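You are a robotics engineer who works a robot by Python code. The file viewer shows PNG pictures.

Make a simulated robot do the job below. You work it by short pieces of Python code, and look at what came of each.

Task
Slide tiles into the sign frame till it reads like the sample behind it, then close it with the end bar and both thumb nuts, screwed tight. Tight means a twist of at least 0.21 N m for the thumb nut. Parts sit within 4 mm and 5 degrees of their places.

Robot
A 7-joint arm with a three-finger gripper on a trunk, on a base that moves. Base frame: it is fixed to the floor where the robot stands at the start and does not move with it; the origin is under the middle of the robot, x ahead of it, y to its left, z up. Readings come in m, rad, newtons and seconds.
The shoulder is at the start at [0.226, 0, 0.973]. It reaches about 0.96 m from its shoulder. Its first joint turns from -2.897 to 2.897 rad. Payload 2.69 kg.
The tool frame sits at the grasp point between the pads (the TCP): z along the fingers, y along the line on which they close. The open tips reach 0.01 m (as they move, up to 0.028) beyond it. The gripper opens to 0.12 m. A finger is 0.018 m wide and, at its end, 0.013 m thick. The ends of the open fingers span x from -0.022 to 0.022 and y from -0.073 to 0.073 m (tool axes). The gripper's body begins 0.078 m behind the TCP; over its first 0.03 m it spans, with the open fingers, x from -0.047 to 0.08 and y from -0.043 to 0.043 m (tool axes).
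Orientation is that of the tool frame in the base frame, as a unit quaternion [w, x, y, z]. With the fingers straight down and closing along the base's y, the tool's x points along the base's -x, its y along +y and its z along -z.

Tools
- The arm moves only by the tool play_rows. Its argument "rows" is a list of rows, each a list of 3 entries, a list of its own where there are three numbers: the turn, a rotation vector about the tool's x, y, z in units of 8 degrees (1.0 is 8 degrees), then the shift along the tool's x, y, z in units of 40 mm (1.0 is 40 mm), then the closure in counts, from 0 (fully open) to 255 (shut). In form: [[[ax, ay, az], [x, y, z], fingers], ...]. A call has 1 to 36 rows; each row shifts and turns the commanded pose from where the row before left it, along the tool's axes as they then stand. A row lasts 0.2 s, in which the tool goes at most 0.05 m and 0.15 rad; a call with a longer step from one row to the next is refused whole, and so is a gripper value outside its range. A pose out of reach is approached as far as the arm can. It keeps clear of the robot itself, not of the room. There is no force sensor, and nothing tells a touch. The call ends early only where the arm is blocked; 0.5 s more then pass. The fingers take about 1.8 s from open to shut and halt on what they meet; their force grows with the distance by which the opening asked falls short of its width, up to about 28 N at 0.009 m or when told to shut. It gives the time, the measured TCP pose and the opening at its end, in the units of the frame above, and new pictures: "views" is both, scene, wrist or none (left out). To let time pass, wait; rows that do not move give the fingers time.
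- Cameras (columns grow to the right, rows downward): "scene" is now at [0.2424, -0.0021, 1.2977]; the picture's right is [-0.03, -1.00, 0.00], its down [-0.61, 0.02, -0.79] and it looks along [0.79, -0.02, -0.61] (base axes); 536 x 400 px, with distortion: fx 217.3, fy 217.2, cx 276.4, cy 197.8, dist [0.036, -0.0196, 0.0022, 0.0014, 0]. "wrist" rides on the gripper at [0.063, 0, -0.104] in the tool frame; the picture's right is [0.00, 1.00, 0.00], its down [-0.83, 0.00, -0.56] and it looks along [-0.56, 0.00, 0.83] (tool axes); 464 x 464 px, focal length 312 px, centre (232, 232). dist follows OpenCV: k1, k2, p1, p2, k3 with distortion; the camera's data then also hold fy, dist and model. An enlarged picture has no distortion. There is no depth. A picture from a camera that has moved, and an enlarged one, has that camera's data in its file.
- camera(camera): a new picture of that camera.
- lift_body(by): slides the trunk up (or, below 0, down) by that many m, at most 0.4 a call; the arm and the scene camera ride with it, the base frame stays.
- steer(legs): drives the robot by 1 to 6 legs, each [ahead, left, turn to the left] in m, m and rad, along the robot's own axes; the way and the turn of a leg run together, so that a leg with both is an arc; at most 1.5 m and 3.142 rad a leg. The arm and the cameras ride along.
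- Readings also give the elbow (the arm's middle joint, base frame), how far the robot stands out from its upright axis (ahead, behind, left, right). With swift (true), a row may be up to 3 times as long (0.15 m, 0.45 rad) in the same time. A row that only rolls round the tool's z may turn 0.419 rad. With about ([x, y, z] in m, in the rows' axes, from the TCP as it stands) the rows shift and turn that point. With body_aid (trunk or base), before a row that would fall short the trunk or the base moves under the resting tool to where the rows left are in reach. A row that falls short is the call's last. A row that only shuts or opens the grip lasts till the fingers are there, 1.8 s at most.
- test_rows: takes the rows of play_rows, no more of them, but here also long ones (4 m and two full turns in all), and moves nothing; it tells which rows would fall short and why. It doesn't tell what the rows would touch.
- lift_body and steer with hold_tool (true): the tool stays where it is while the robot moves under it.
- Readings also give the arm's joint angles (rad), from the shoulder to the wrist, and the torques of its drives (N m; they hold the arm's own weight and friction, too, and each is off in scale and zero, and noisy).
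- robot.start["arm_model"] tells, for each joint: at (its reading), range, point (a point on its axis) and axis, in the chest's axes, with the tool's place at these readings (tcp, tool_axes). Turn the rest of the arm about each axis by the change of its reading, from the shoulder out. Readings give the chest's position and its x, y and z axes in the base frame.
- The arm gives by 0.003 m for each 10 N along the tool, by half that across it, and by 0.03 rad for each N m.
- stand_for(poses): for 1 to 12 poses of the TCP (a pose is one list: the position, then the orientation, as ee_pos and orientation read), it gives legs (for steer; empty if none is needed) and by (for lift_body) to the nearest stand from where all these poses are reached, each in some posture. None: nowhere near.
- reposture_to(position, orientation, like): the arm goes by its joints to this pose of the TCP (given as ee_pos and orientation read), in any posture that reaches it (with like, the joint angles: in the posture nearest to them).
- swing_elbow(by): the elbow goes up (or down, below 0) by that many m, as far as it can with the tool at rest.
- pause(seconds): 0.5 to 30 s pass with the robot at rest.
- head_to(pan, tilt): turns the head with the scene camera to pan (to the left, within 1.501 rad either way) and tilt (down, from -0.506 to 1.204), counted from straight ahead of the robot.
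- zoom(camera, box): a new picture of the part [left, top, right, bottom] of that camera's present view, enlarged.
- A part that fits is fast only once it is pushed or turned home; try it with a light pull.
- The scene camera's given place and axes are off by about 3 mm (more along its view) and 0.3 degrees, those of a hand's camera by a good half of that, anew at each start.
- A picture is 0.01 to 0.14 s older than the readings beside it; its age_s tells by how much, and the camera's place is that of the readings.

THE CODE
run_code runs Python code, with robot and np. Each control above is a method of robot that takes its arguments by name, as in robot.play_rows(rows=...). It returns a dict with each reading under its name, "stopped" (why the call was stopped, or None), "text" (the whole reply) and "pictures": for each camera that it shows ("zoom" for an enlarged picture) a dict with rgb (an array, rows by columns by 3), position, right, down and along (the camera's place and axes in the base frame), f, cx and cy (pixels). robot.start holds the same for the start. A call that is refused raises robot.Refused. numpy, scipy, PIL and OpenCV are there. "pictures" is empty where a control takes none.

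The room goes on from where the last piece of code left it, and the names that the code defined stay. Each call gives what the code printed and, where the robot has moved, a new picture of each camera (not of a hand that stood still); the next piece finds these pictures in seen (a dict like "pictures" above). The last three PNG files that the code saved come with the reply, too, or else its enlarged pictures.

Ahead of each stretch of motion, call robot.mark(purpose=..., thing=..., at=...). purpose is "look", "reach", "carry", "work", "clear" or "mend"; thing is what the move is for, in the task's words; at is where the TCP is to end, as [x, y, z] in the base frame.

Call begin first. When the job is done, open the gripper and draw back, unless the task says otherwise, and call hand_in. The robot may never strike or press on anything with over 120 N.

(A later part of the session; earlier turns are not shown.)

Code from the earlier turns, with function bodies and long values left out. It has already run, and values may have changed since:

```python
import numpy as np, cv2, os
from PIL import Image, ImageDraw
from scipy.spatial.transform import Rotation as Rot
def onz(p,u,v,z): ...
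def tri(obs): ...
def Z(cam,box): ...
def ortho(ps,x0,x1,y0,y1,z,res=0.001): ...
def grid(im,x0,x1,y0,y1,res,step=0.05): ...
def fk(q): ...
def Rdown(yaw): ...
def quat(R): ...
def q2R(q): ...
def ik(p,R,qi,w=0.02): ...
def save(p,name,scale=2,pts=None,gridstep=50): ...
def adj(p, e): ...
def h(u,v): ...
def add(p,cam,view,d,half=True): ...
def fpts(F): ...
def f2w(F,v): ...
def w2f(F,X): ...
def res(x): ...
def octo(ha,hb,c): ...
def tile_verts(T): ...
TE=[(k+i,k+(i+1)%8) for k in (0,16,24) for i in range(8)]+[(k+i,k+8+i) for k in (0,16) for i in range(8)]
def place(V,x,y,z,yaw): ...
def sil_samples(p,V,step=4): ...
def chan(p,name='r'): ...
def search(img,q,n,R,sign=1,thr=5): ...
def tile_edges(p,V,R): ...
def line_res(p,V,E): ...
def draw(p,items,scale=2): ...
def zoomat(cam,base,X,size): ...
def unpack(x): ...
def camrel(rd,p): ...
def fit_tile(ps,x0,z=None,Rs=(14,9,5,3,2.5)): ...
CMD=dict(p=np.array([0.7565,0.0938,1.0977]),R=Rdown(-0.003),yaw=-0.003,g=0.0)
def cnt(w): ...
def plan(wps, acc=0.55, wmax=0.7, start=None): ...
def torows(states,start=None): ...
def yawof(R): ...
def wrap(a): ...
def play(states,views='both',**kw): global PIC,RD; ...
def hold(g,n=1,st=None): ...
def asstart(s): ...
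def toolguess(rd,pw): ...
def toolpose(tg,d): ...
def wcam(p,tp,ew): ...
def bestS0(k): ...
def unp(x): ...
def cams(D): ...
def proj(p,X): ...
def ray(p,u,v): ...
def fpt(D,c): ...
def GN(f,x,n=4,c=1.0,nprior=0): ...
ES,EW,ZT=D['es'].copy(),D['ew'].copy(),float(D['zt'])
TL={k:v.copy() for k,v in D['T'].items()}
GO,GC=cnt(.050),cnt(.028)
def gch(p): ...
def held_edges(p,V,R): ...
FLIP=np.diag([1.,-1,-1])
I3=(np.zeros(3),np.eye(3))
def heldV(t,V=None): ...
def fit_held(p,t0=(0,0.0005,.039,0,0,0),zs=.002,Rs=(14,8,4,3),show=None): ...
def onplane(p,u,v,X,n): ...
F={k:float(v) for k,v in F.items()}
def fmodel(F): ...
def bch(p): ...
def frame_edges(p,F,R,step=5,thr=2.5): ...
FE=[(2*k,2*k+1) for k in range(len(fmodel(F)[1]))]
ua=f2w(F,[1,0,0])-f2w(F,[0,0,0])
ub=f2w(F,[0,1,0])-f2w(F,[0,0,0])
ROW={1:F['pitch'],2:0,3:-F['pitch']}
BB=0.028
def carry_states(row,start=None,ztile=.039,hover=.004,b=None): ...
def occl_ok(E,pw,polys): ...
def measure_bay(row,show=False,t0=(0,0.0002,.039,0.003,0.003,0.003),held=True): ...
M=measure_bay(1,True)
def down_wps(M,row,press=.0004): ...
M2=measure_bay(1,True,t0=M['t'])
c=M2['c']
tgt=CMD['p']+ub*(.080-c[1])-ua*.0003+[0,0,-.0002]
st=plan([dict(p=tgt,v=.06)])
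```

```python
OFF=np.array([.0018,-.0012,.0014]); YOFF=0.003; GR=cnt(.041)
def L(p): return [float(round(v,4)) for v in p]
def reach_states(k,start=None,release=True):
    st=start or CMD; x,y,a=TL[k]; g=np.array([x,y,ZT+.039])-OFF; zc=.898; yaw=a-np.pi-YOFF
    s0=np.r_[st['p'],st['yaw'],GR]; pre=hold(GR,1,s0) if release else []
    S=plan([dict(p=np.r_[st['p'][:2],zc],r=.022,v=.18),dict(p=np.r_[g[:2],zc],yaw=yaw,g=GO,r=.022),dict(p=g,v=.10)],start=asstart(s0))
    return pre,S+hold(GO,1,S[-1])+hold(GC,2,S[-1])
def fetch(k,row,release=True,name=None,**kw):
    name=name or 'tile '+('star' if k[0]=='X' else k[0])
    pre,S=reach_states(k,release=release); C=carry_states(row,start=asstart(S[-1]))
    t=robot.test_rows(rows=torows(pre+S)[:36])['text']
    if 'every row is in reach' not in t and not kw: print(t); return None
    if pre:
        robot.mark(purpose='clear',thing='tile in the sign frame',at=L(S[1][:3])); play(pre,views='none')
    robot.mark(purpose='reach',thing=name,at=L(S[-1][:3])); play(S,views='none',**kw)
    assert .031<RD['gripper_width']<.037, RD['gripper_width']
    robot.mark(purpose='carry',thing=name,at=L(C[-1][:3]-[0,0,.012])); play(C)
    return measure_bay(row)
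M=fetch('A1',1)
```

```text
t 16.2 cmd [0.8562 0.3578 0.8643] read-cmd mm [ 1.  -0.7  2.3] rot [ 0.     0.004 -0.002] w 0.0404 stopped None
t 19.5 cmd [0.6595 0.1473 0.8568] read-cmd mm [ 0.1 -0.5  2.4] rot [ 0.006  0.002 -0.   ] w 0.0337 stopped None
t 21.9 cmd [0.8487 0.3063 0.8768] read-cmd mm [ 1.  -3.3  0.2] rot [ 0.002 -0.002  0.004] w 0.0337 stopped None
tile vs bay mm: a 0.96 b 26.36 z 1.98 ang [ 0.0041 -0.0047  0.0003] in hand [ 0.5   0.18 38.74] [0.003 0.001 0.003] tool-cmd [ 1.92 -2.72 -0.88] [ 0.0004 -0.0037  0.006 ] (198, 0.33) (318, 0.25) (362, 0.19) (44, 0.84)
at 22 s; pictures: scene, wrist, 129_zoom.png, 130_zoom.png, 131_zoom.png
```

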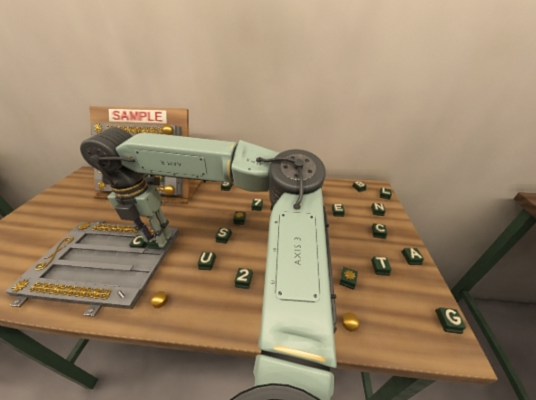

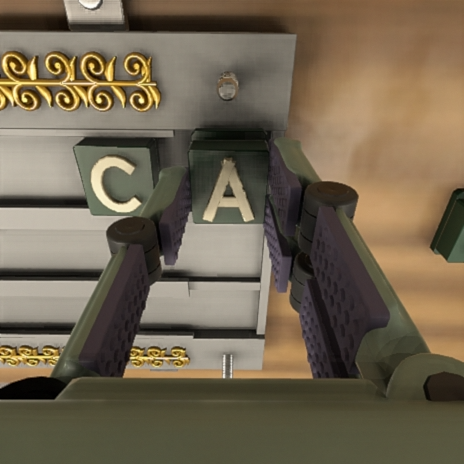

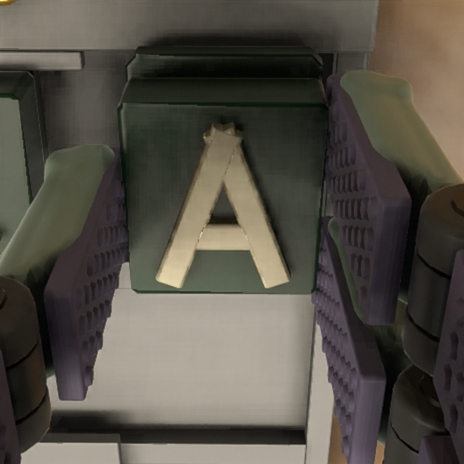

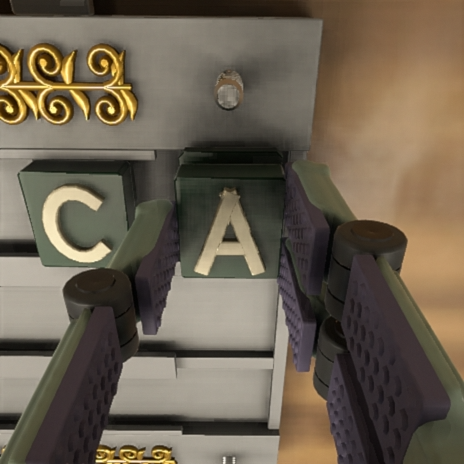

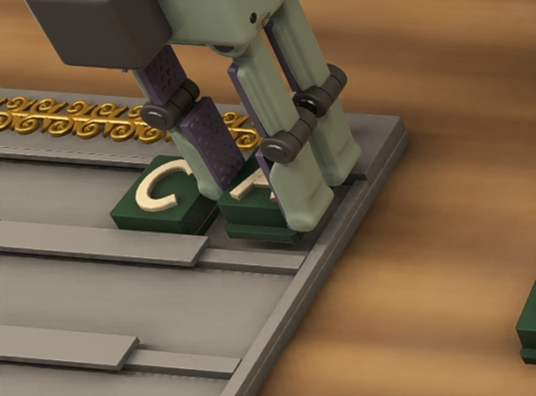

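```python
AOFF=[.00194]
def insert(M,row,bend=.081,name='tile'):
    c=M['c']; offa=(M['tp'][0]-CMD['p'])@ua; pred=.5*(offa+np.median(AOFF[-3:]))
    p=CMD['p']+ua*(ROW[row]-c[0]-(pred-offa)); yaw=CMD['yaw']-.5*M['ang'][2]
    if abs(c[1]-BB)>.002: p=p+ub*(BB-c[1]-np.sign(BB-c[1])*.001)
    zf=F['z']+F['floor']+M['t'][2]-.0014
    st=plan([dict(p=p-[0,0,.001],yaw=yaw,v=.02),dict(p=np.r_[p[:2],zf],v=.03)])
    play(st); M2=measure_bay(row,t0=M['t']); AOFF.append((M2['tp'][0]-CMD['p'])@ua)
    if M2['c'][2]>F['floor']+.0008 or np.abs(M2['ang'][:2]).max()>.02: print('NOT SEATED'); return M2,False
    c=M2['c']; tgt=CMD['p']+ub*(bend-c[1])+ua*(.0004-(c[0]-ROW[row])*.7)
    robot.mark(purpose='work',thing=name,at=L(tgt))
    play(plan([dict(p=tgt,yaw=CMD['yaw']-M2['ang'][2]*.7,v=.06)])); M3=measure_bay(row,t0=M['t'])
    return M3,abs(M3['c'][1]-bend)<.004
M3,ok=insert(M,1,name='tile A'); print(ok)
```

```text
t 22.9 cmd [0.8479 0.3064 0.864 ] read-cmd mm [ 0.7 -1.4  7.1] rot [ 0.003 -0.008  0.002] w 0.0337 stopped None
tile vs bay mm: a -0.13 b 27.05 z -7.12 ang [ 0.0061 -0.0082 -0.0017] in hand [ 1.31  0.28 40.56] [0.003 0.001 0.004] tool-cmd [ 0.78 -1.87  4.69] [ 0.0024 -0.0073  0.0052] (188, 0.25) (322, 0.19) (354, 0.19) (11, 0.73)
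NOT SEATED
False
at 23 s; pictures: scene, wrist, 134_zoom.png, 135_zoom.png, 136_zoom.png
```

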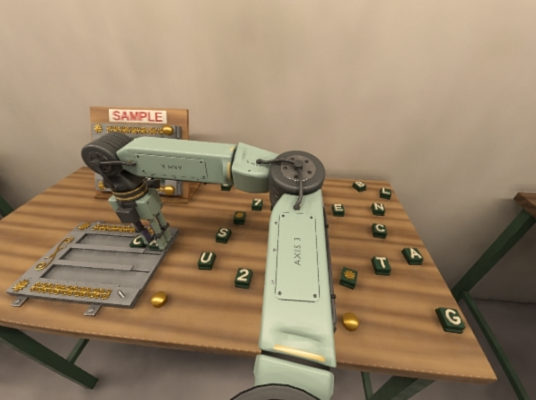

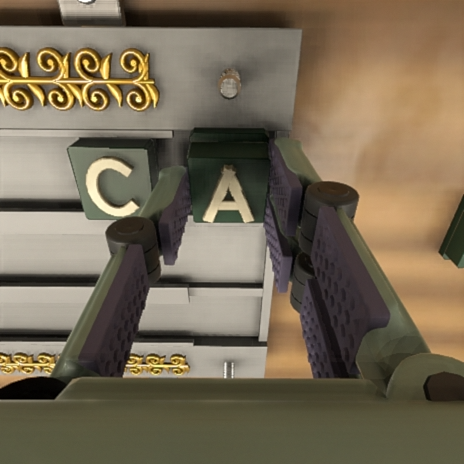

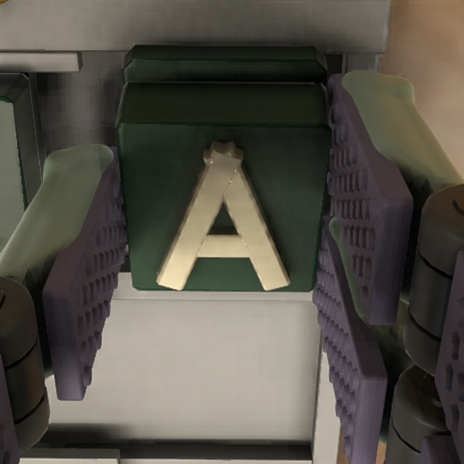

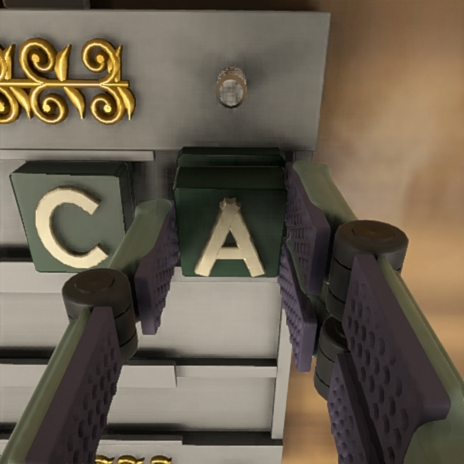

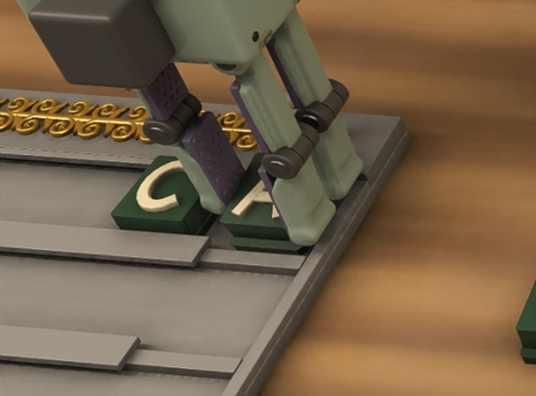

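```python
pa=Z('wrist',[142,110,322,290]); pc=zoomat('scene',PIC['scene'],f2w(F,[ROW[1],.035,0]),50)
pw=wcam(pa,I3,EW)
for p0 in (-.25,.25,-.15,.15):
    t=np.array([.001,.0002,.038,0,p0,0.]); t0=t.copy()
    for R_ in (14,8,4,3):
        E=held_edges(pw,heldV(t),R_)
        t,rr,sd=GN(lambda t:np.r_[line_res(pw,heldV(t),E),(t-t0)/[.005,.002,.005,.005,.3,.005]],t,2,c=.7,nprior=6)
    print(t,len(E),np.median(np.abs(rr)))
    if p0==-.15 or p0==.15: draw(pw,[(heldV(t),TE,E)]).save('h%d.png'%(p0>0))
save(pc,'pc.png')
print(RD['joint torques'])
```

```text
[ 0.0012  0.0003  0.0406 -0.     -0.0111  0.0037] 185 0.26026215925832946
[ 0.0035  0.0004  0.0378 -0.0013  0.3511 -0.0008] 195 0.3720760627106179
[ 0.0013  0.0003  0.0406 -0.0004  0.001   0.0029] 187 0.2228966032368327
[0.0038 0.0003 0.0377 0.0003 0.2108 0.0035] 243 0.19667454808516965
[0.05, 13.18, 6.44, -1.07, 0.05, -0.59, -0.12]
at 23 s; pictures: h0.png, h1.png, pc.png
```

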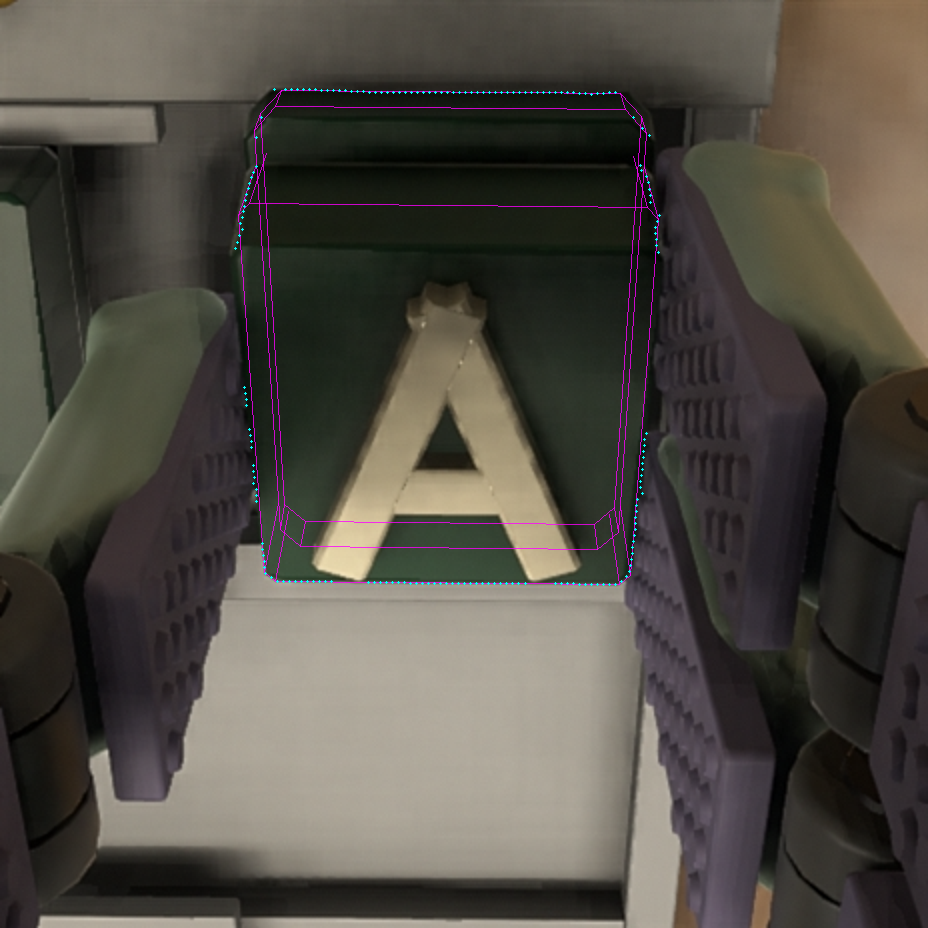

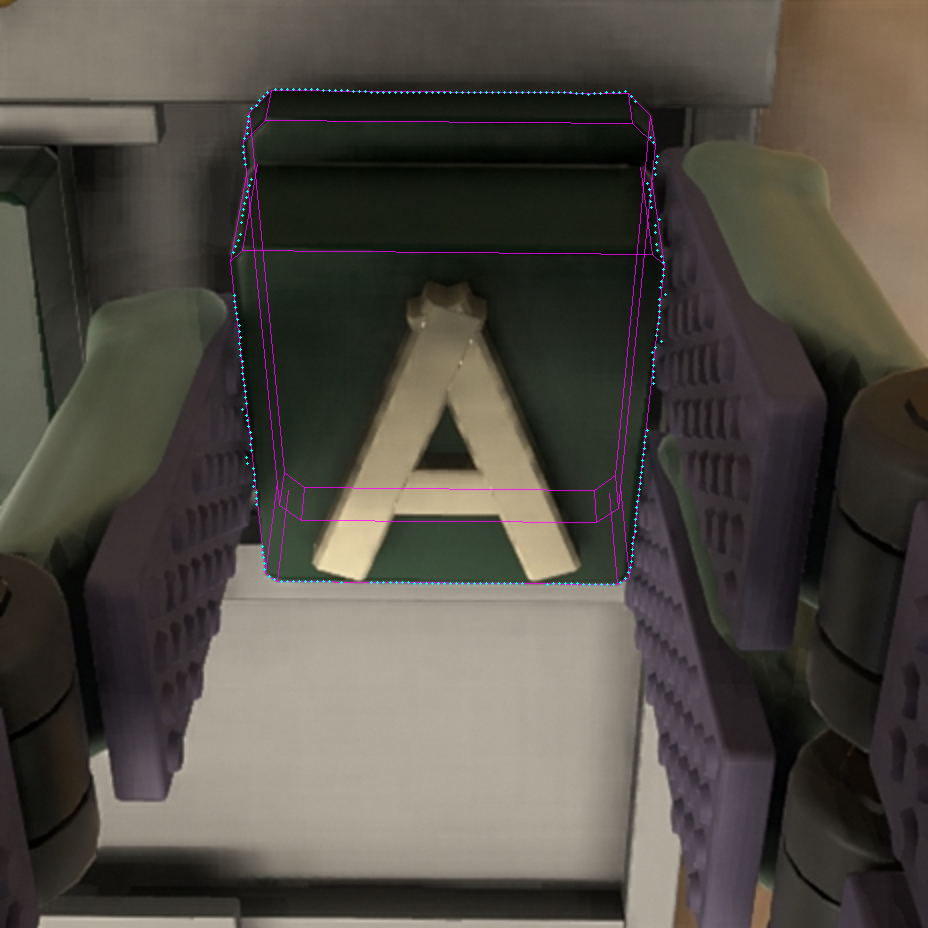

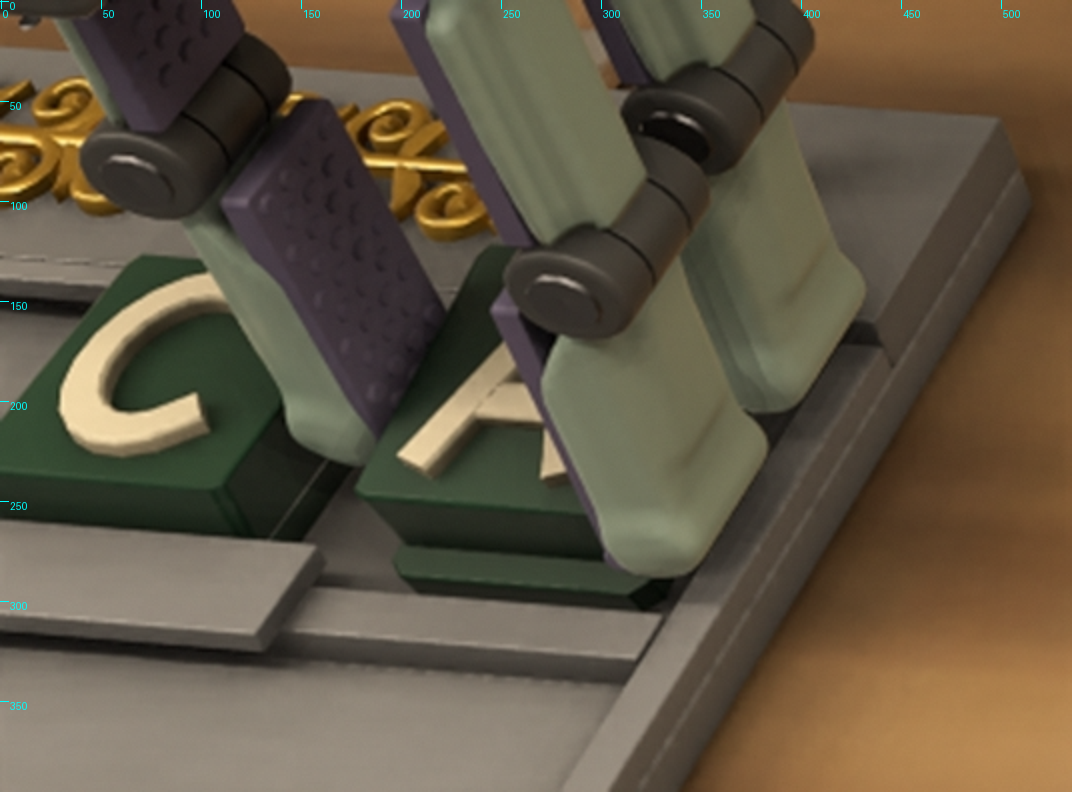

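```python
p0=CMD['p'].copy()
robot.mark(purpose='mend',thing='tile A',at=L(p0+[0,0,.002]))
st=plan([dict(p=p0-ua*.0036+[0,0,.0028],v=.012)])
st+=hold(GC,1,st[-1])
play(st)
pa=Z('wrist',[142,110,322,290]); pc=zoomat('scene',PIC['scene'],f2w(F,[ROW[1],.035,0]),50)
```

```text
t 23.5 cmd [0.8444 0.3069 0.8668] read-cmd mm [ 2.1 -0.5  3.3] rot [ 0.004 -0.002  0.002] w 0.0337 stopped None
at 24 s; pictures: scene, wrist, 141_zoom.png, 142_zoom.png
```

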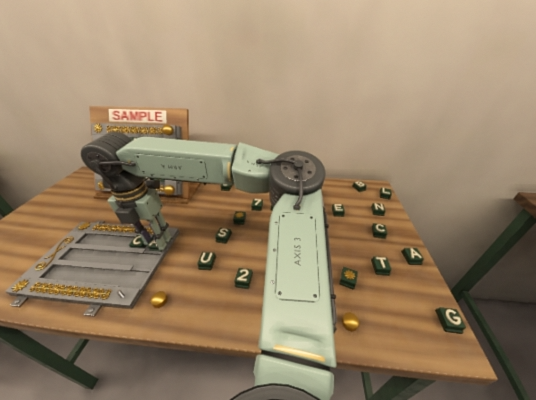

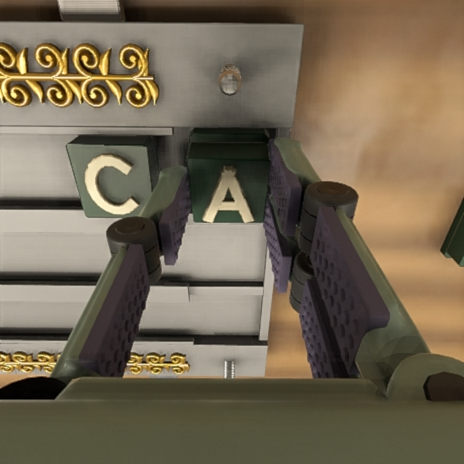

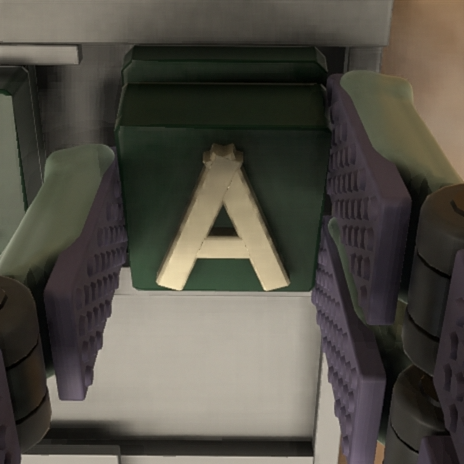

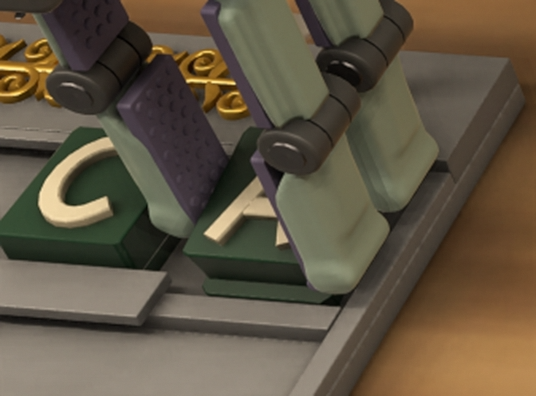

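```python
def fit_held(p,t0=(0,0.0005,.039,0,0,0),zs=.002,Rs=(14,8,4,3),show=None,ps=.01):
    pw=wcam(p,I3,EW); t=np.array(t0,float); t0=np.array(t0,float)
    for R_ in Rs:
        E=held_edges(pw,heldV(t),R_)
        t,rr,sd=GN(lambda t:np.r_[line_res(pw,heldV(t),E),(t-t0)/[.003,.002,zs,.008,ps,.01]],t,2,c=.7,nprior=6)
    if show: draw(pw,[(heldV(t),TE,E)]).save(show)
    return t,len(E),np.median(np.abs(rr)),sd
def measure_bay(row,show=False,t0=(0,0.0002,.039,0.004,0.002,0.003),held=True,ps=.005):
    pa=Z('wrist',[142,110,322,290]); pb=Z('wrist',[60,20,400,360]); pc=zoomat('scene',PIC['scene'],f2w(F,[ROW[row],.035,0]),89)
    for p in (pa,pb,pc): chan(p);bch(p);gch(p)
    tg=toolguess(RD,PIC['wrist']); t0=np.array(t0); t=fit_held(pa,t0,ps=2*ps)[0] if held else t0
    x=np.r_[np.zeros(6),t,0,0]; FV=f2w(F,fmodel(F)[0])
    def U(x):
        tp=toolpose(tg,x[:6]); return wcam(pa,I3,EW),wcam(pb,tp,EW),adj(pc,ES+np.r_[0,0,0,x[12:14],0]),heldV(x[6:12]),heldV(x[6:12])@tp[1].T+tp[0],tp
    for R_ in (9,6,4,3,2.5):
        qa,qb,qc,Vt,Vw,tp=U(x)
        Ea=held_edges(qa,Vt,3) if held else np.zeros((0,4))
        Eb=occl_ok(frame_edges(qb,F,R_),qb,[cv2.convexHull(proj(qb,Vw).astype(np.float32))]); Ec=frame_edges(qc,F,min(R_,5))
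        Ed=held_edges(qc,Vw,R_) if R_<5 and held else np.zeros((0,4))
        def f(x):
            qa,qb,qc,Vt,Vw,tp=U(x)
            return np.r_[line_res(qa,Vt,Ea)*.6,line_res(qb,FV,Eb),line_res(qc,FV,Ec),line_res(qc,Vw,Ed),x[:6]/np.r_[[.001]*3,[.002]*3],(x[6:12]-t0)/[.003,.001,.002,.004,ps,.004],x[12:]/.002]
        x,rr,sd=GN(f,x,2,c=.6,nprior=14)
    qa,qb,qc,Vt,Vw,tp=U(x)
    c=w2f(F,tp[0]+tp[1]@x[6:9]); Rt=tp[1]@Rot.from_rotvec(x[9:12]).as_matrix()@FLIP
    ang=Rot.from_matrix(Rot.from_euler('z',-F['yaw']).as_matrix()@Rt).as_rotvec()
    med=lambda p,V,E:(len(E),round(float(np.median(np.abs(line_res(p,V,E)))),2) if len(E) else None)
    print('tile vs bay mm: a %.2f b %.2f z %.2f'%((c[0]-ROW[row])*1e3,c[1]*1e3,c[2]*1e3),'ang',ang.round(3),'in hand',(x[6:9]*1e3).round(2),x[9:12].round(3),'tool-cmd(abz)',((w2f(F,tp[0])-w2f(F,CMD['p']))*1e3).round(2),Rot.from_matrix(tp[1]@CMD['R'].T).as_rotvec().round(3),med(qa,Vt,Ea),med(qb,FV,Eb),med(qc,FV,Ec),med(qc,Vw,Ed))
    if show:
        draw(qb,[(FV,FE,Eb),(Vw,[],None)]).save('m1.png'); draw(qc,[(FV,FE,Ec),(Vw,TE,Ed)]).save('m2.png')
    else: Image.fromarray(np.concatenate([pb['rgb'],np.pad(pc['rgb'],((0,464-pc['rgb'].shape[0]),(0,0),(0,0)))],1)).save('bay.png')
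    return dict(c=c,ang=ang,t=x[6:12],tp=tp,x=x,V=w2f(F,Vw)-[ROW[row],0,0])
Mx=measure_bay(1,t0=[.0038,.0003,.0377,0,.21,.003],ps=.1); print(Mx['V'][24:]*1e3)
```

```text
tile vs bay mm: a 1.27 b 27.45 z -4.10 ang [ 0.003 -0.242 -0.002] in hand [ 4.09  0.22 37.4 ] [0.001 0.236 0.005] tool-cmd(abz) [ 3.32 -1.35  1.74] [ 0.    -0.005  0.006] (232, 0.18) (261, 0.25) (345, 0.2) (38, 0.32)
[[ 22.6572  42.3898   1.2097]
 [ 20.7193  44.3949   0.7367]
 [-18.1183  44.4983  -8.8357]
 [-20.0641  42.5034  -9.32  ]
 [-20.123   12.5036  -9.4047]
 [-18.1851  10.4985  -8.9317]
 [ 20.6525  10.3951   0.6407]
 [ 22.5983  12.39     1.125 ]]
at 24 s; pictures: bay.png
```

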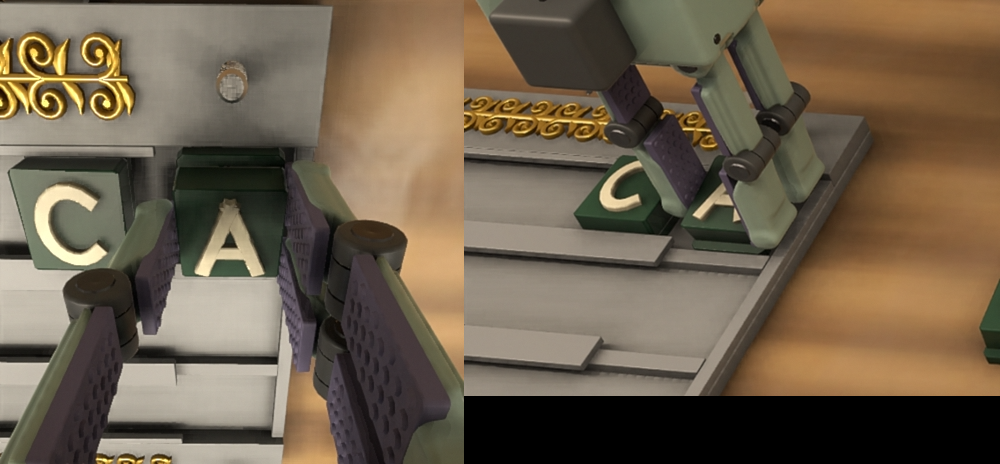

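```python
p0=CMD['p'].copy()
st=plan([dict(p=p0-ua*.0022+[0,0,.0008],v=.012)]); st+=hold(GC,1,st[-1])+hold(cnt(.039),2,st[-1])
pc_=f2w(F,[ROW[1]-.0019-.0003,w2f(F,p0)[1],0]); pc_[2]=.8652
st+=plan([dict(p=pc_,v=.02)],start=asstart(st[-1]))
play(st)
Mx=measure_bay(1,show=True,t0=[0,.0003,.039,0,.0,.003],ps=.05); print(Mx['V'][24:]*1e3)
```

```text
t 25.4 cmd [0.8485 0.3064 0.8652] read-cmd mm [ 0.2 -1.1  1.4] rot [ 0.004 -0.     0.002] w 0.0386 stopped None
tile vs bay mm: a -3.35 b 27.66 z -10.48 ang [ 0.001  0.222 -0.003] in hand [-2.56  0.6  40.53] [-0.001 -0.221  0.004] tool-cmd(abz) [ 1.43 -0.78  0.07] [0.002 0.    0.004] (200, 0.37) (323, 0.29) (338, 0.18) (18, 0.92)
[[ 18.1499  42.6035 -15.3059]
 [ 16.2043  44.6086 -14.8646]
 [-22.8166  44.7096  -6.0692]
 [-24.7731  42.7146  -5.631 ]
 [-24.856   12.7148  -5.6542]
 [-22.9105  10.7097  -6.0955]
 [ 16.1104  10.6087 -14.8908]
 [ 18.067   12.6037 -15.329 ]]
at 25 s; pictures: scene, wrist, m1.png, m2.png
```

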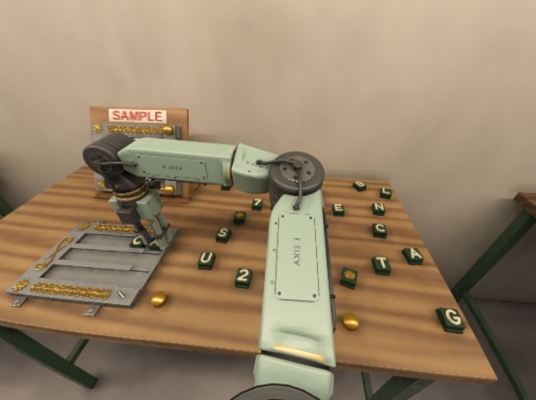

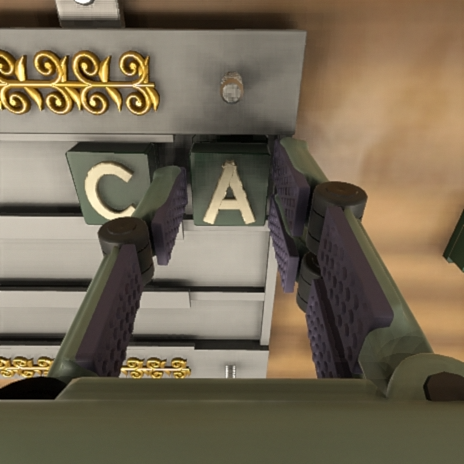

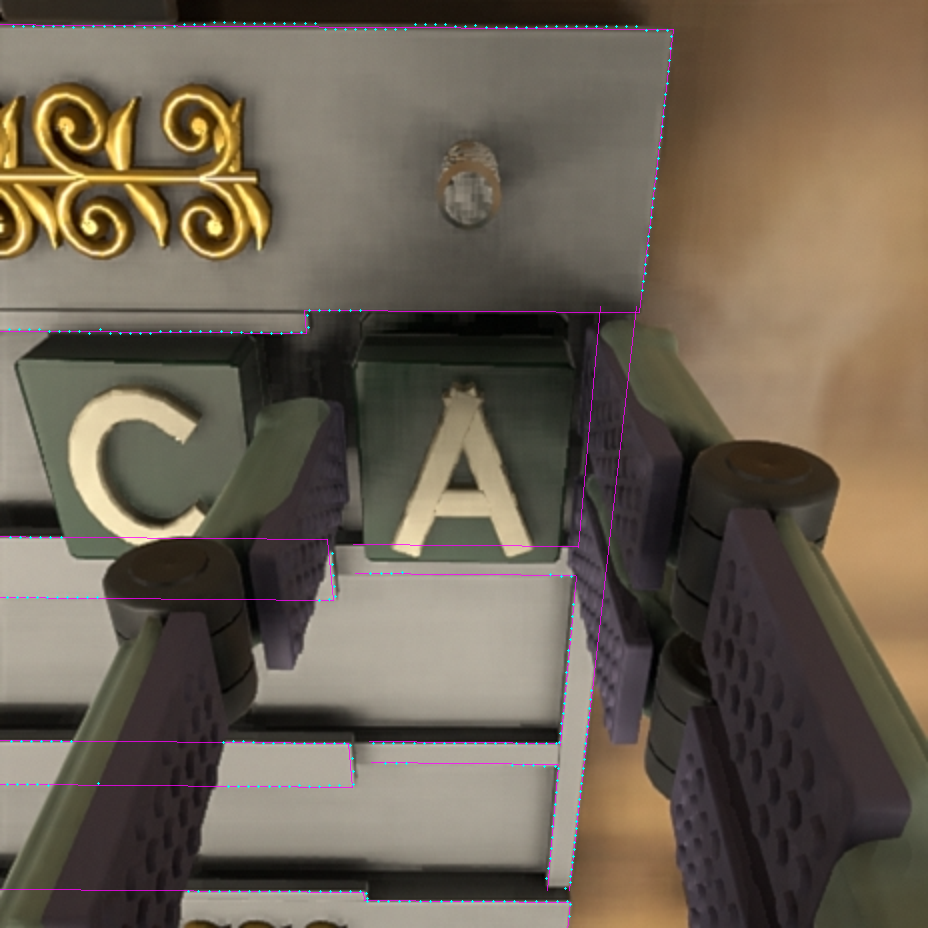

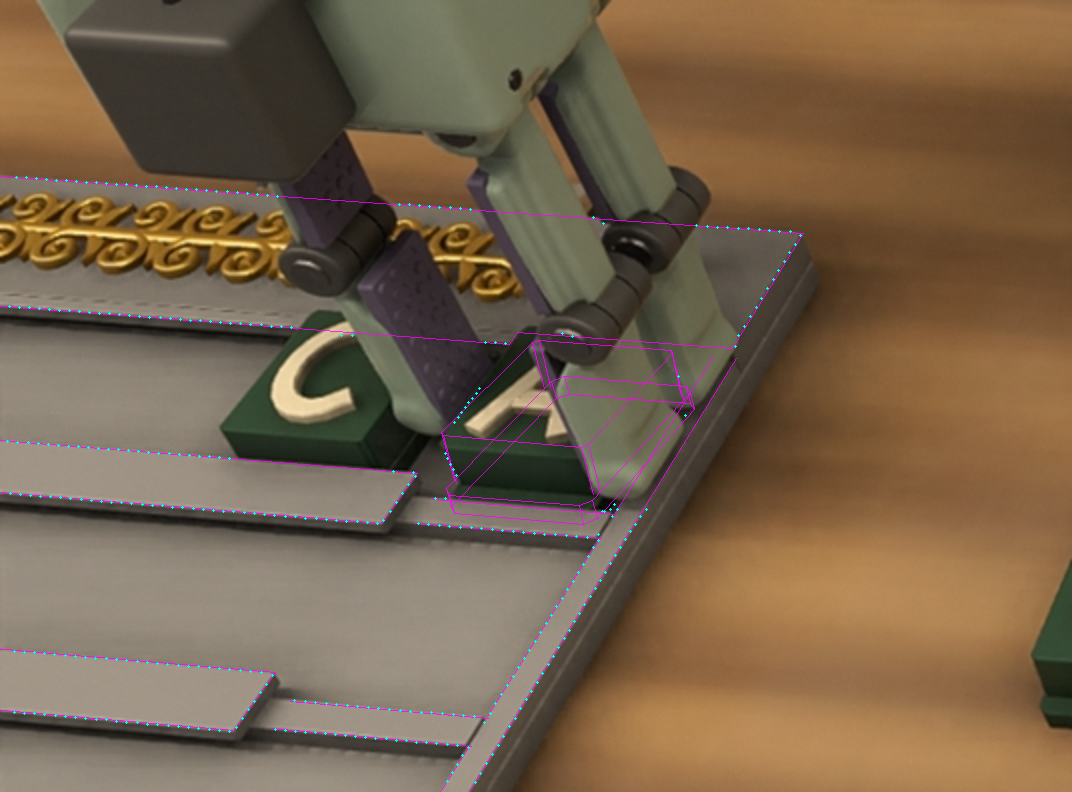

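```python
Mx=measure_bay(1,t0=[0,.0003,.039,0,.0,.003],ps=.003)
assert abs(Mx['c'][2]-F['floor'])<.0008 and abs(Mx['c'][0]-ROW[1])<.0012
GC=cnt(.026)
def slide(M2,row,bend,name,pre=[],dz=0):
    c=M2['c']; tgt=CMD['p']+ub*(bend-c[1])+ua*(.0004-(c[0]-ROW[row])*.7)+[0,0,dz]
    robot.mark(purpose='work',thing=name,at=L(tgt))
    s0=asstart(pre[-1]) if pre else None
    play(pre+plan([dict(p=tgt,yaw=CMD['yaw']-M2['ang'][2]*.7,v=.06)],start=s0)); M3=measure_bay(row,t0=M2['t'],ps=.003)
    return M3,abs(M3['c'][1]-bend)<.004
pre=hold(GC,2); pre+=hold(GC,1,pre[-1]-[0,0,.001,0,0])
M3,ok=slide(Mx,1,.081,'tile A',pre,dz=-.001); print(ok)
```

```text
tile vs bay mm: a -0.41 b 27.67 z -9.12 ang [ 0.002 -0.001 -0.002] in hand [ 0.31  0.64 39.35] [0.    0.    0.003] tool-cmd(abz) [ 1.46 -0.71  0.26] [ 0.002 -0.001  0.004] (157, 0.26) (323, 0.29) (341, 0.19) (33, 0.56)
t 27.8 cmd [0.856  0.3592 0.8642] read-cmd mm [ 0.3 -0.4  2.4] rot [ 0.002 -0.     0.001] w 0.0339 stopped None
tile vs bay mm: a -0.16 b 79.36 z -8.87 ang [ 0.001 -0.001 -0.007] in hand [ 0.61  0.25 39.39] [0.    0.    0.006] tool-cmd(abz) [ 0.7  -2.71  1.54] [ 0.001 -0.001  0.   ] (183, 0.23) (390, 0.24) (355, 0.2) (22, 0.63)
True
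at 28 s; pictures: scene, wrist, bay.png
```

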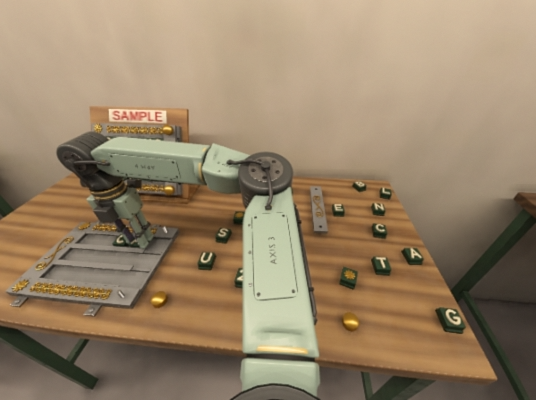

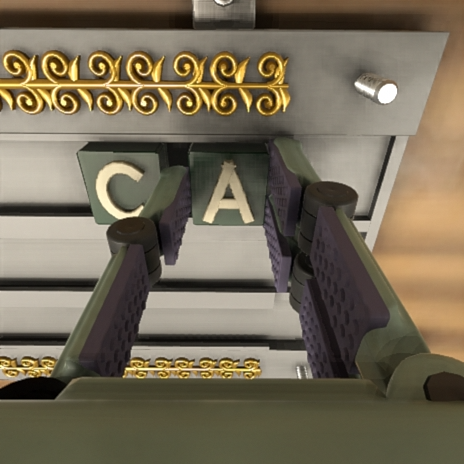

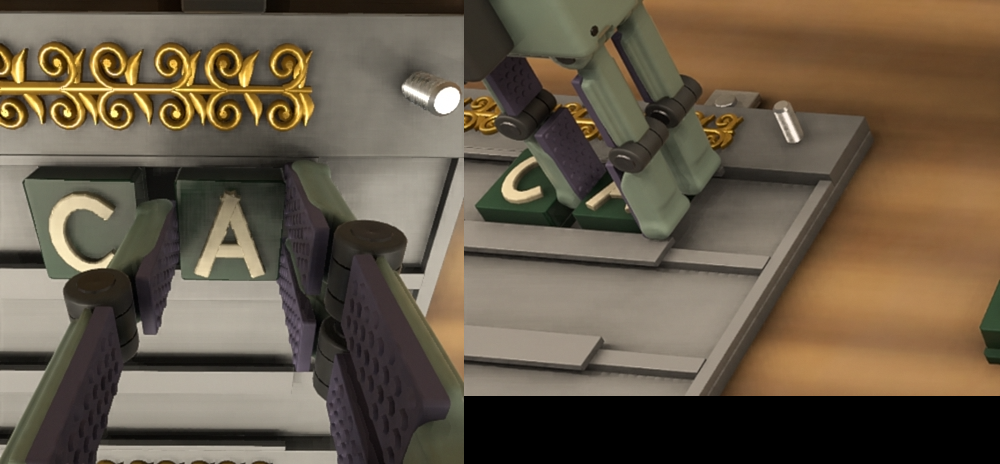

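```python
F['floor']=-.0088
HOFF=[np.array([.0017,-.0008,0.0])]   # tool minus command at the hover, in a, b, z
def carry_states(row,t,hover=.0035):
    off=np.median(HOFF[-3:],axis=0); loc=np.array([ROW[row]-t[0],BB,hover+t[2]])-off
    tgt=f2w(F,loc); zc=0.903; yaw=F['yaw']-np.pi-.005; via=f2w(F,loc*[1,0,0]+[0,-.05,0])
    return plan([dict(p=np.r_[CMD['p'][:2],zc],r=.03,v=.2),dict(p=np.r_[via[:2],zc],yaw=yaw,r=.04),dict(p=np.r_[tgt[:2],zc-.003],r=.018,v=.16),dict(p=tgt,v=.08)])
def fetch(k,row,release=True,name=None,**kw):
    name=name or 'tile '+('star' if k[0]=='X' else k[0])
    pre,S=reach_states(k,release=release)
    t=robot.test_rows(rows=torows(pre+S)[:36])['text']
    if 'every row is in reach' not in t and not kw: print(t); return None
    if pre:
        robot.mark(purpose='clear',thing='tile in the sign frame',at=L(S[1][:3])); play(pre,views='none')
    robot.mark(purpose='reach',thing=name,at=L(S[-1][:3])); play(S,views='none',**kw)
    assert .031<RD['gripper_width']<.037, RD['gripper_width']
    t,n,e,_=fit_held(Z('wrist',[142,110,322,290]),ps=.005); print('in hand',t,n,round(e,2))
    assert n>120 and e<.7 and abs(t[0])<.004 and .0365<t[2]<.0415
    C=carry_states(row,t)
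    robot.mark(purpose='carry',thing=name,at=L(C[-1][:3]-[0,0,.012])); play(C)
    M=measure_bay(row,t0=np.r_[t[:3],.004,.002,.003]); HOFF.append(w2f(F,M['tp'][0])-w2f(F,CMD['p']))
    return M
def seat(M,row):
    bias={1:-.0001,2:0,3:.0001}[row]; top=-.0041 if row==2 else 0
    for it in range(4):
        c=M['c']; e=ROW[row]+bias-c[0]
        if abs(e)<.00035 and abs(M['ang'][2])<.012 and (c[2]<top+.0045): break
        dz=min(0,top+.0018-c[2]); db=BB-c[1] if abs(BB-c[1])>.0025 else 0
        st=plan([dict(p=CMD['p']+ua*e+ub*db*.7+[0,0,dz],yaw=CMD['yaw']-(M['ang'][2]*.7 if abs(M['ang'][2])>.006 else 0),v=.03)])
        play(st); M=measure_bay(row,t0=M['t'])
    else: return M,False
    zf=CMD['p'][2]+F['floor']-c[2]-.0010
    play(plan([dict(p=np.r_[CMD['p'][:2],zf],v=.04)])); M2=measure_bay(row,t0=M['t'],ps=.003)
    ok=M2['c'][2]<F['floor']+.0008 and (M2['tp'][0][2]-M['tp'][0][2])<F['floor']-c[2]+.001
    return M2,ok
M=fetch('C2',1)
```

```text
t 28.4 cmd [0.856  0.3592 0.8642] read-cmd mm [-0.9 -0.1  0.9] rot [ 0.004 -0.     0.001] w 0.0405 stopped None
t 33.5 cmd [ 0.8824 -0.318   0.8568] read-cmd mm [ 1.4 -1.4  1.7] rot [-0.002 -0.004  0.004] w 0.0341 stopped None
in hand [-0.0011  0.0002  0.0375  0.0035  0.0012  0.0036] 214 0.23
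t 37.3 cmd [0.85   0.306  0.8762] read-cmd mm [ 1.7 -1.3  1.1] rot [-0.002  0.002 -0.006] w 0.0341 stopped None
tile vs bay mm: a 0.11 b 27.32 z 4.63 ang [ 0.001 -0.004 -0.009] in hand [-1.18  0.18 37.62] [0.005 0.002 0.003] tool-cmd(abz) [ 1.85 -1.16  1.27] [-0.004 -0.001 -0.002] (247, 0.36) (309, 0.17) (327, 0.23) (43, 0.4)
at 37 s; pictures: scene, wrist, bay.png
```

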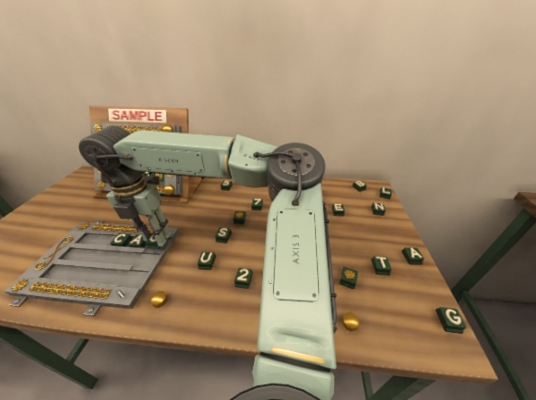

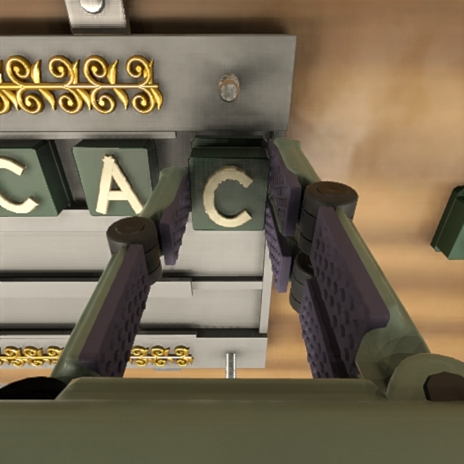

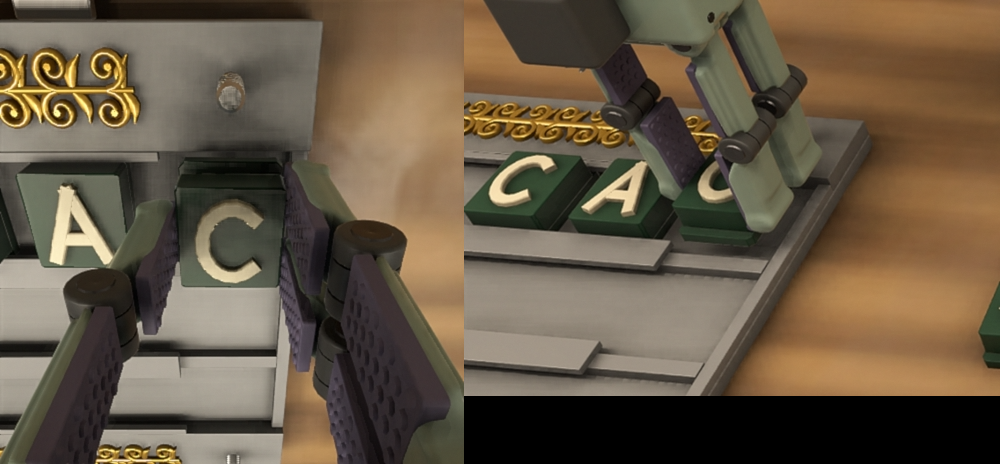

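```python
def seat(M,row):
    bias={1:-.0001,2:0,3:.0001}[row]; top=-.0041 if row==2 else 0
    for it in range(4):
        c=M['c']; e=ROW[row]+bias-c[0]
        if abs(e)<.00035 and abs(M['ang'][2])<.012 and (c[2]<top+.0058): break
        dz=min(0,top+.0018-c[2]); db=BB-c[1] if abs(BB-c[1])>.0025 else 0
        st=plan([dict(p=CMD['p']+ua*e+ub*db*.7+[0,0,dz],yaw=CMD['yaw']-(M['ang'][2]*.7 if abs(M['ang'][2])>.006 else 0),v=.03)])
        play(st); M=measure_bay(row,t0=M['t'])
    else: return M,False
    zf=CMD['p'][2]+F['floor']-c[2]-.0010
    play(plan([dict(p=np.r_[CMD['p'][:2],zf],v=.04)])); M2=measure_bay(row,t0=M['t'],ps=.003)
    ok=M2['c'][2]<F['floor']+.0008 and (M2['tp'][0][2]-M['tp'][0][2])<F['floor']-c[2]+.001
    return M2,ok
M2,ok=seat(M,1); print(ok)
if ok: M3,ok=slide(M2,1,.081,'tile C'); print(ok)
```

```text
t 38.2 cmd [0.85   0.306  0.8618] read-cmd mm [ 2.7 -1.4  3.4] rot [-0.006 -0.004 -0.006] w 0.0341 stopped None
tile vs bay mm: a 0.58 b 27.56 z -8.28 ang [-0.    -0.006 -0.01 ] in hand [-1.16  0.17 37.66] [0.005 0.002 0.004] tool-cmd(abz) [ 2.19 -0.9   2.83] [-0.005 -0.004 -0.001] (195, 0.24) (305, 0.2) (304, 0.25) (30, 0.48)
True
t 39.9 cmd [0.8569 0.359  0.8618] read-cmd mm [ 2.1 -3.2  4.1] rot [-0.006  0.    -0.003] w 0.0341 stopped None
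tile vs bay mm: a 0.12 b 79.18 z -8.12 ang [-0.004 -0.005 -0.005] in hand [-1.08  0.2  37.55] [0.004 0.002 0.005] tool-cmd(abz) [ 1.71 -2.56  2.88] [-0.008 -0.002 -0.002] (186, 0.19) (352, 0.21) (343, 0.21) (21, 0.43)
True
at 40 s; pictures: scene, wrist, bay.png
```

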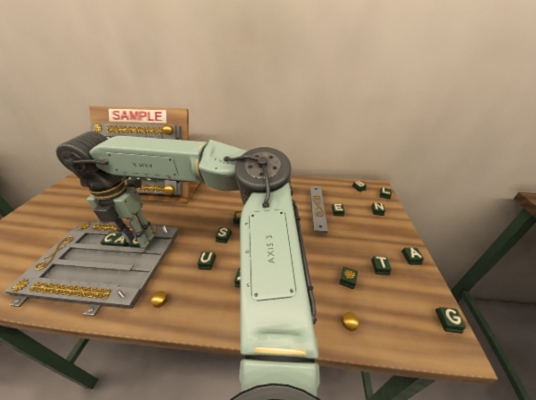

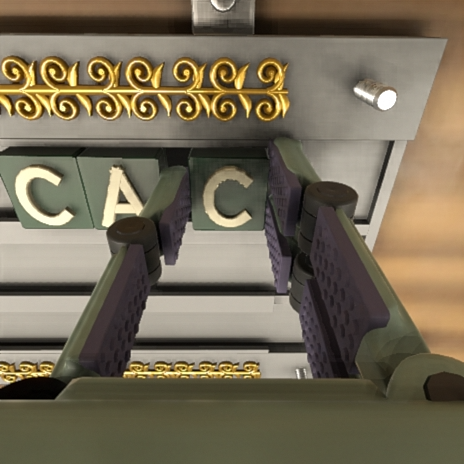

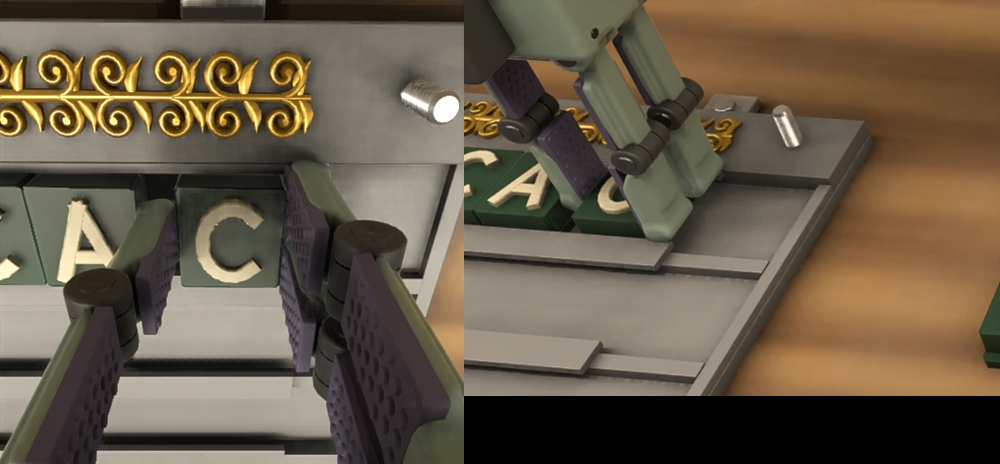

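```python
GZ=.040
def reach_states(k,start=None,release=True):
    st=start or CMD; x,y,a=TL[k]; g=np.array([x,y,ZT+GZ])-OFF; zc=.898; yaw=a-np.pi-YOFF
    s0=np.r_[st['p']+[0,0,.0012*release],st['yaw'],GR if release else st['g']]; pre=hold(GR,1,s0) if release else []
    S=plan([dict(p=np.r_[st['p'][:2],zc],r=.022,v=.18),dict(p=np.r_[g[:2],zc],yaw=yaw,g=GO,r=.022),dict(p=g,v=.10)],start=asstart(s0))
    return pre,S+hold(GO,1,S[-1])+hold(GC,2,S[-1])
BIAS=-.0003
def carry_states(row,t):
    hover=-.0005 if row==2 else .0035
    off=np.median(HOFF[-3:],axis=0); loc=np.array([ROW[row]-t[0]+BIAS,BB,hover+t[2]])-off
    tgt=f2w(F,loc); zc=0.903; yaw=F['yaw']-np.pi-.002; via=f2w(F,loc*[1,0,0]+[0,-.05,0])
    return plan([dict(p=np.r_[CMD['p'][:2],zc],r=.03,v=.2),dict(p=np.r_[via[:2],zc],yaw=yaw,r=.04),dict(p=np.r_[tgt[:2],zc-.003],r=.018,v=.16),dict(p=tgt,v=.08)])
def seat(M,row):
    top=-.0041 if row==2 else 0
    for it in range(4):
        c=M['c']; e=ROW[row]+BIAS*(1 if it==0 else .5)-c[0]
        if abs(e)<.00036 and abs(M['ang'][2])<.013 and (c[2]<top+.0058): break
        dz=min(0,top+.0018-c[2]); db=BB-c[1] if abs(BB-c[1])>.0025 else 0
        st=plan([dict(p=CMD['p']+ua*e+ub*db*.7+[0,0,dz],yaw=CMD['yaw']-(M['ang'][2]*.7 if abs(M['ang'][2])>.006 else 0),v=.03)])
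        play(st); M=measure_bay(row,t0=M['t'])
    else: return M,False
    zf=CMD['p'][2]+F['floor']-c[2]-.0006
    play(plan([dict(p=np.r_[CMD['p'][:2],zf],v=.04)])); M2=measure_bay(row,t0=M['t'],ps=.003)
    ok=M2['c'][2]<F['floor']+.0008 and (M2['tp'][0][2]-M['tp'][0][2])<F['floor']-c[2]+.001
    return M2,ok
def do_tile(k,row,bend=.081,release=True,**kw):
    global M,M2,M3
    name='tile '+('star' if k[0]=='X' else k[0])
    M=fetch(k,row,release,**kw)
    if M is None: return False
    M2,ok=seat(M,row)
    if not ok: print('NOT SEATED'); return False
    M3,ok=slide(M2,row,bend,name); return ok
print(do_tile('T',1))
```

```text
t 40.6 cmd [0.8569 0.359  0.863 ] read-cmd mm [1.  0.4 3.8] rot [ 0.002  0.002 -0.003] w 0.0405 stopped None
t 45.3 cmd [ 0.7655 -0.2738  0.8578] read-cmd mm [0.5 0.1 1.7] rot [ 0.004 -0.002 -0.003] w 0.0339 stopped None
in hand [0.0007 0.0002 0.0402 0.0016 0.0025 0.0034] 205 0.29
t 48.9 cmd [0.8479 0.3065 0.8783] read-cmd mm [ 2.5 -1.1  2.1] rot [-0.    -0.004  0.001] w 0.0339 stopped None
tile vs bay mm: a 1.03 b 27.79 z 5.51 ang [ 0.002 -0.006 -0.   ] in hand [ 0.74  0.18 40.15] [0.004 0.    0.003] tool-cmd(abz) [ 2.86 -0.93  2.54] [-0.003 -0.005  0.005] (257, 0.36) (312, 0.27) (338, 0.24) (47, 0.34)
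t 49.4 cmd [0.8466 0.3066 0.8746] read-cmd mm [ 1.1 -2.   1.7] rot [-0.    -0.004  0.001] w 0.0339 stopped None
tile vs bay mm: a -0.45 b 27.08 z -0.24 ang [ 0.004 -0.004 -0.002] in hand [ 0.74  0.15 40.13] [ 0.005 -0.001  0.005] tool-cmd(abz) [ 2.75 -1.69  0.48] [-0.002 -0.004  0.005] (253, 0.39) (302, 0.27) (328, 0.25) (37, 0.57)
t 50.3 cmd [0.8466 0.3066 0.8655] read-cmd mm [ 3.6 -0.8  7.7] rot [ 0.002 -0.004  0.001] w 0.0339 stopped None
tile vs bay mm: a -0.49 b 27.30 z -3.63 ang [ 0.008 -0.001 -0.003] in hand [ 1.09  0.16 39.51] [ 0.006 -0.     0.005] tool-cmd(abz) [ 2.51 -1.6   5.63] [ 0.002 -0.001  0.005] (246, 0.56) (322, 0.3) (306, 0.2) (52, 0.41)
NOT SEATED
False
at 50 s; pictures: scene, wrist, bay.png
```

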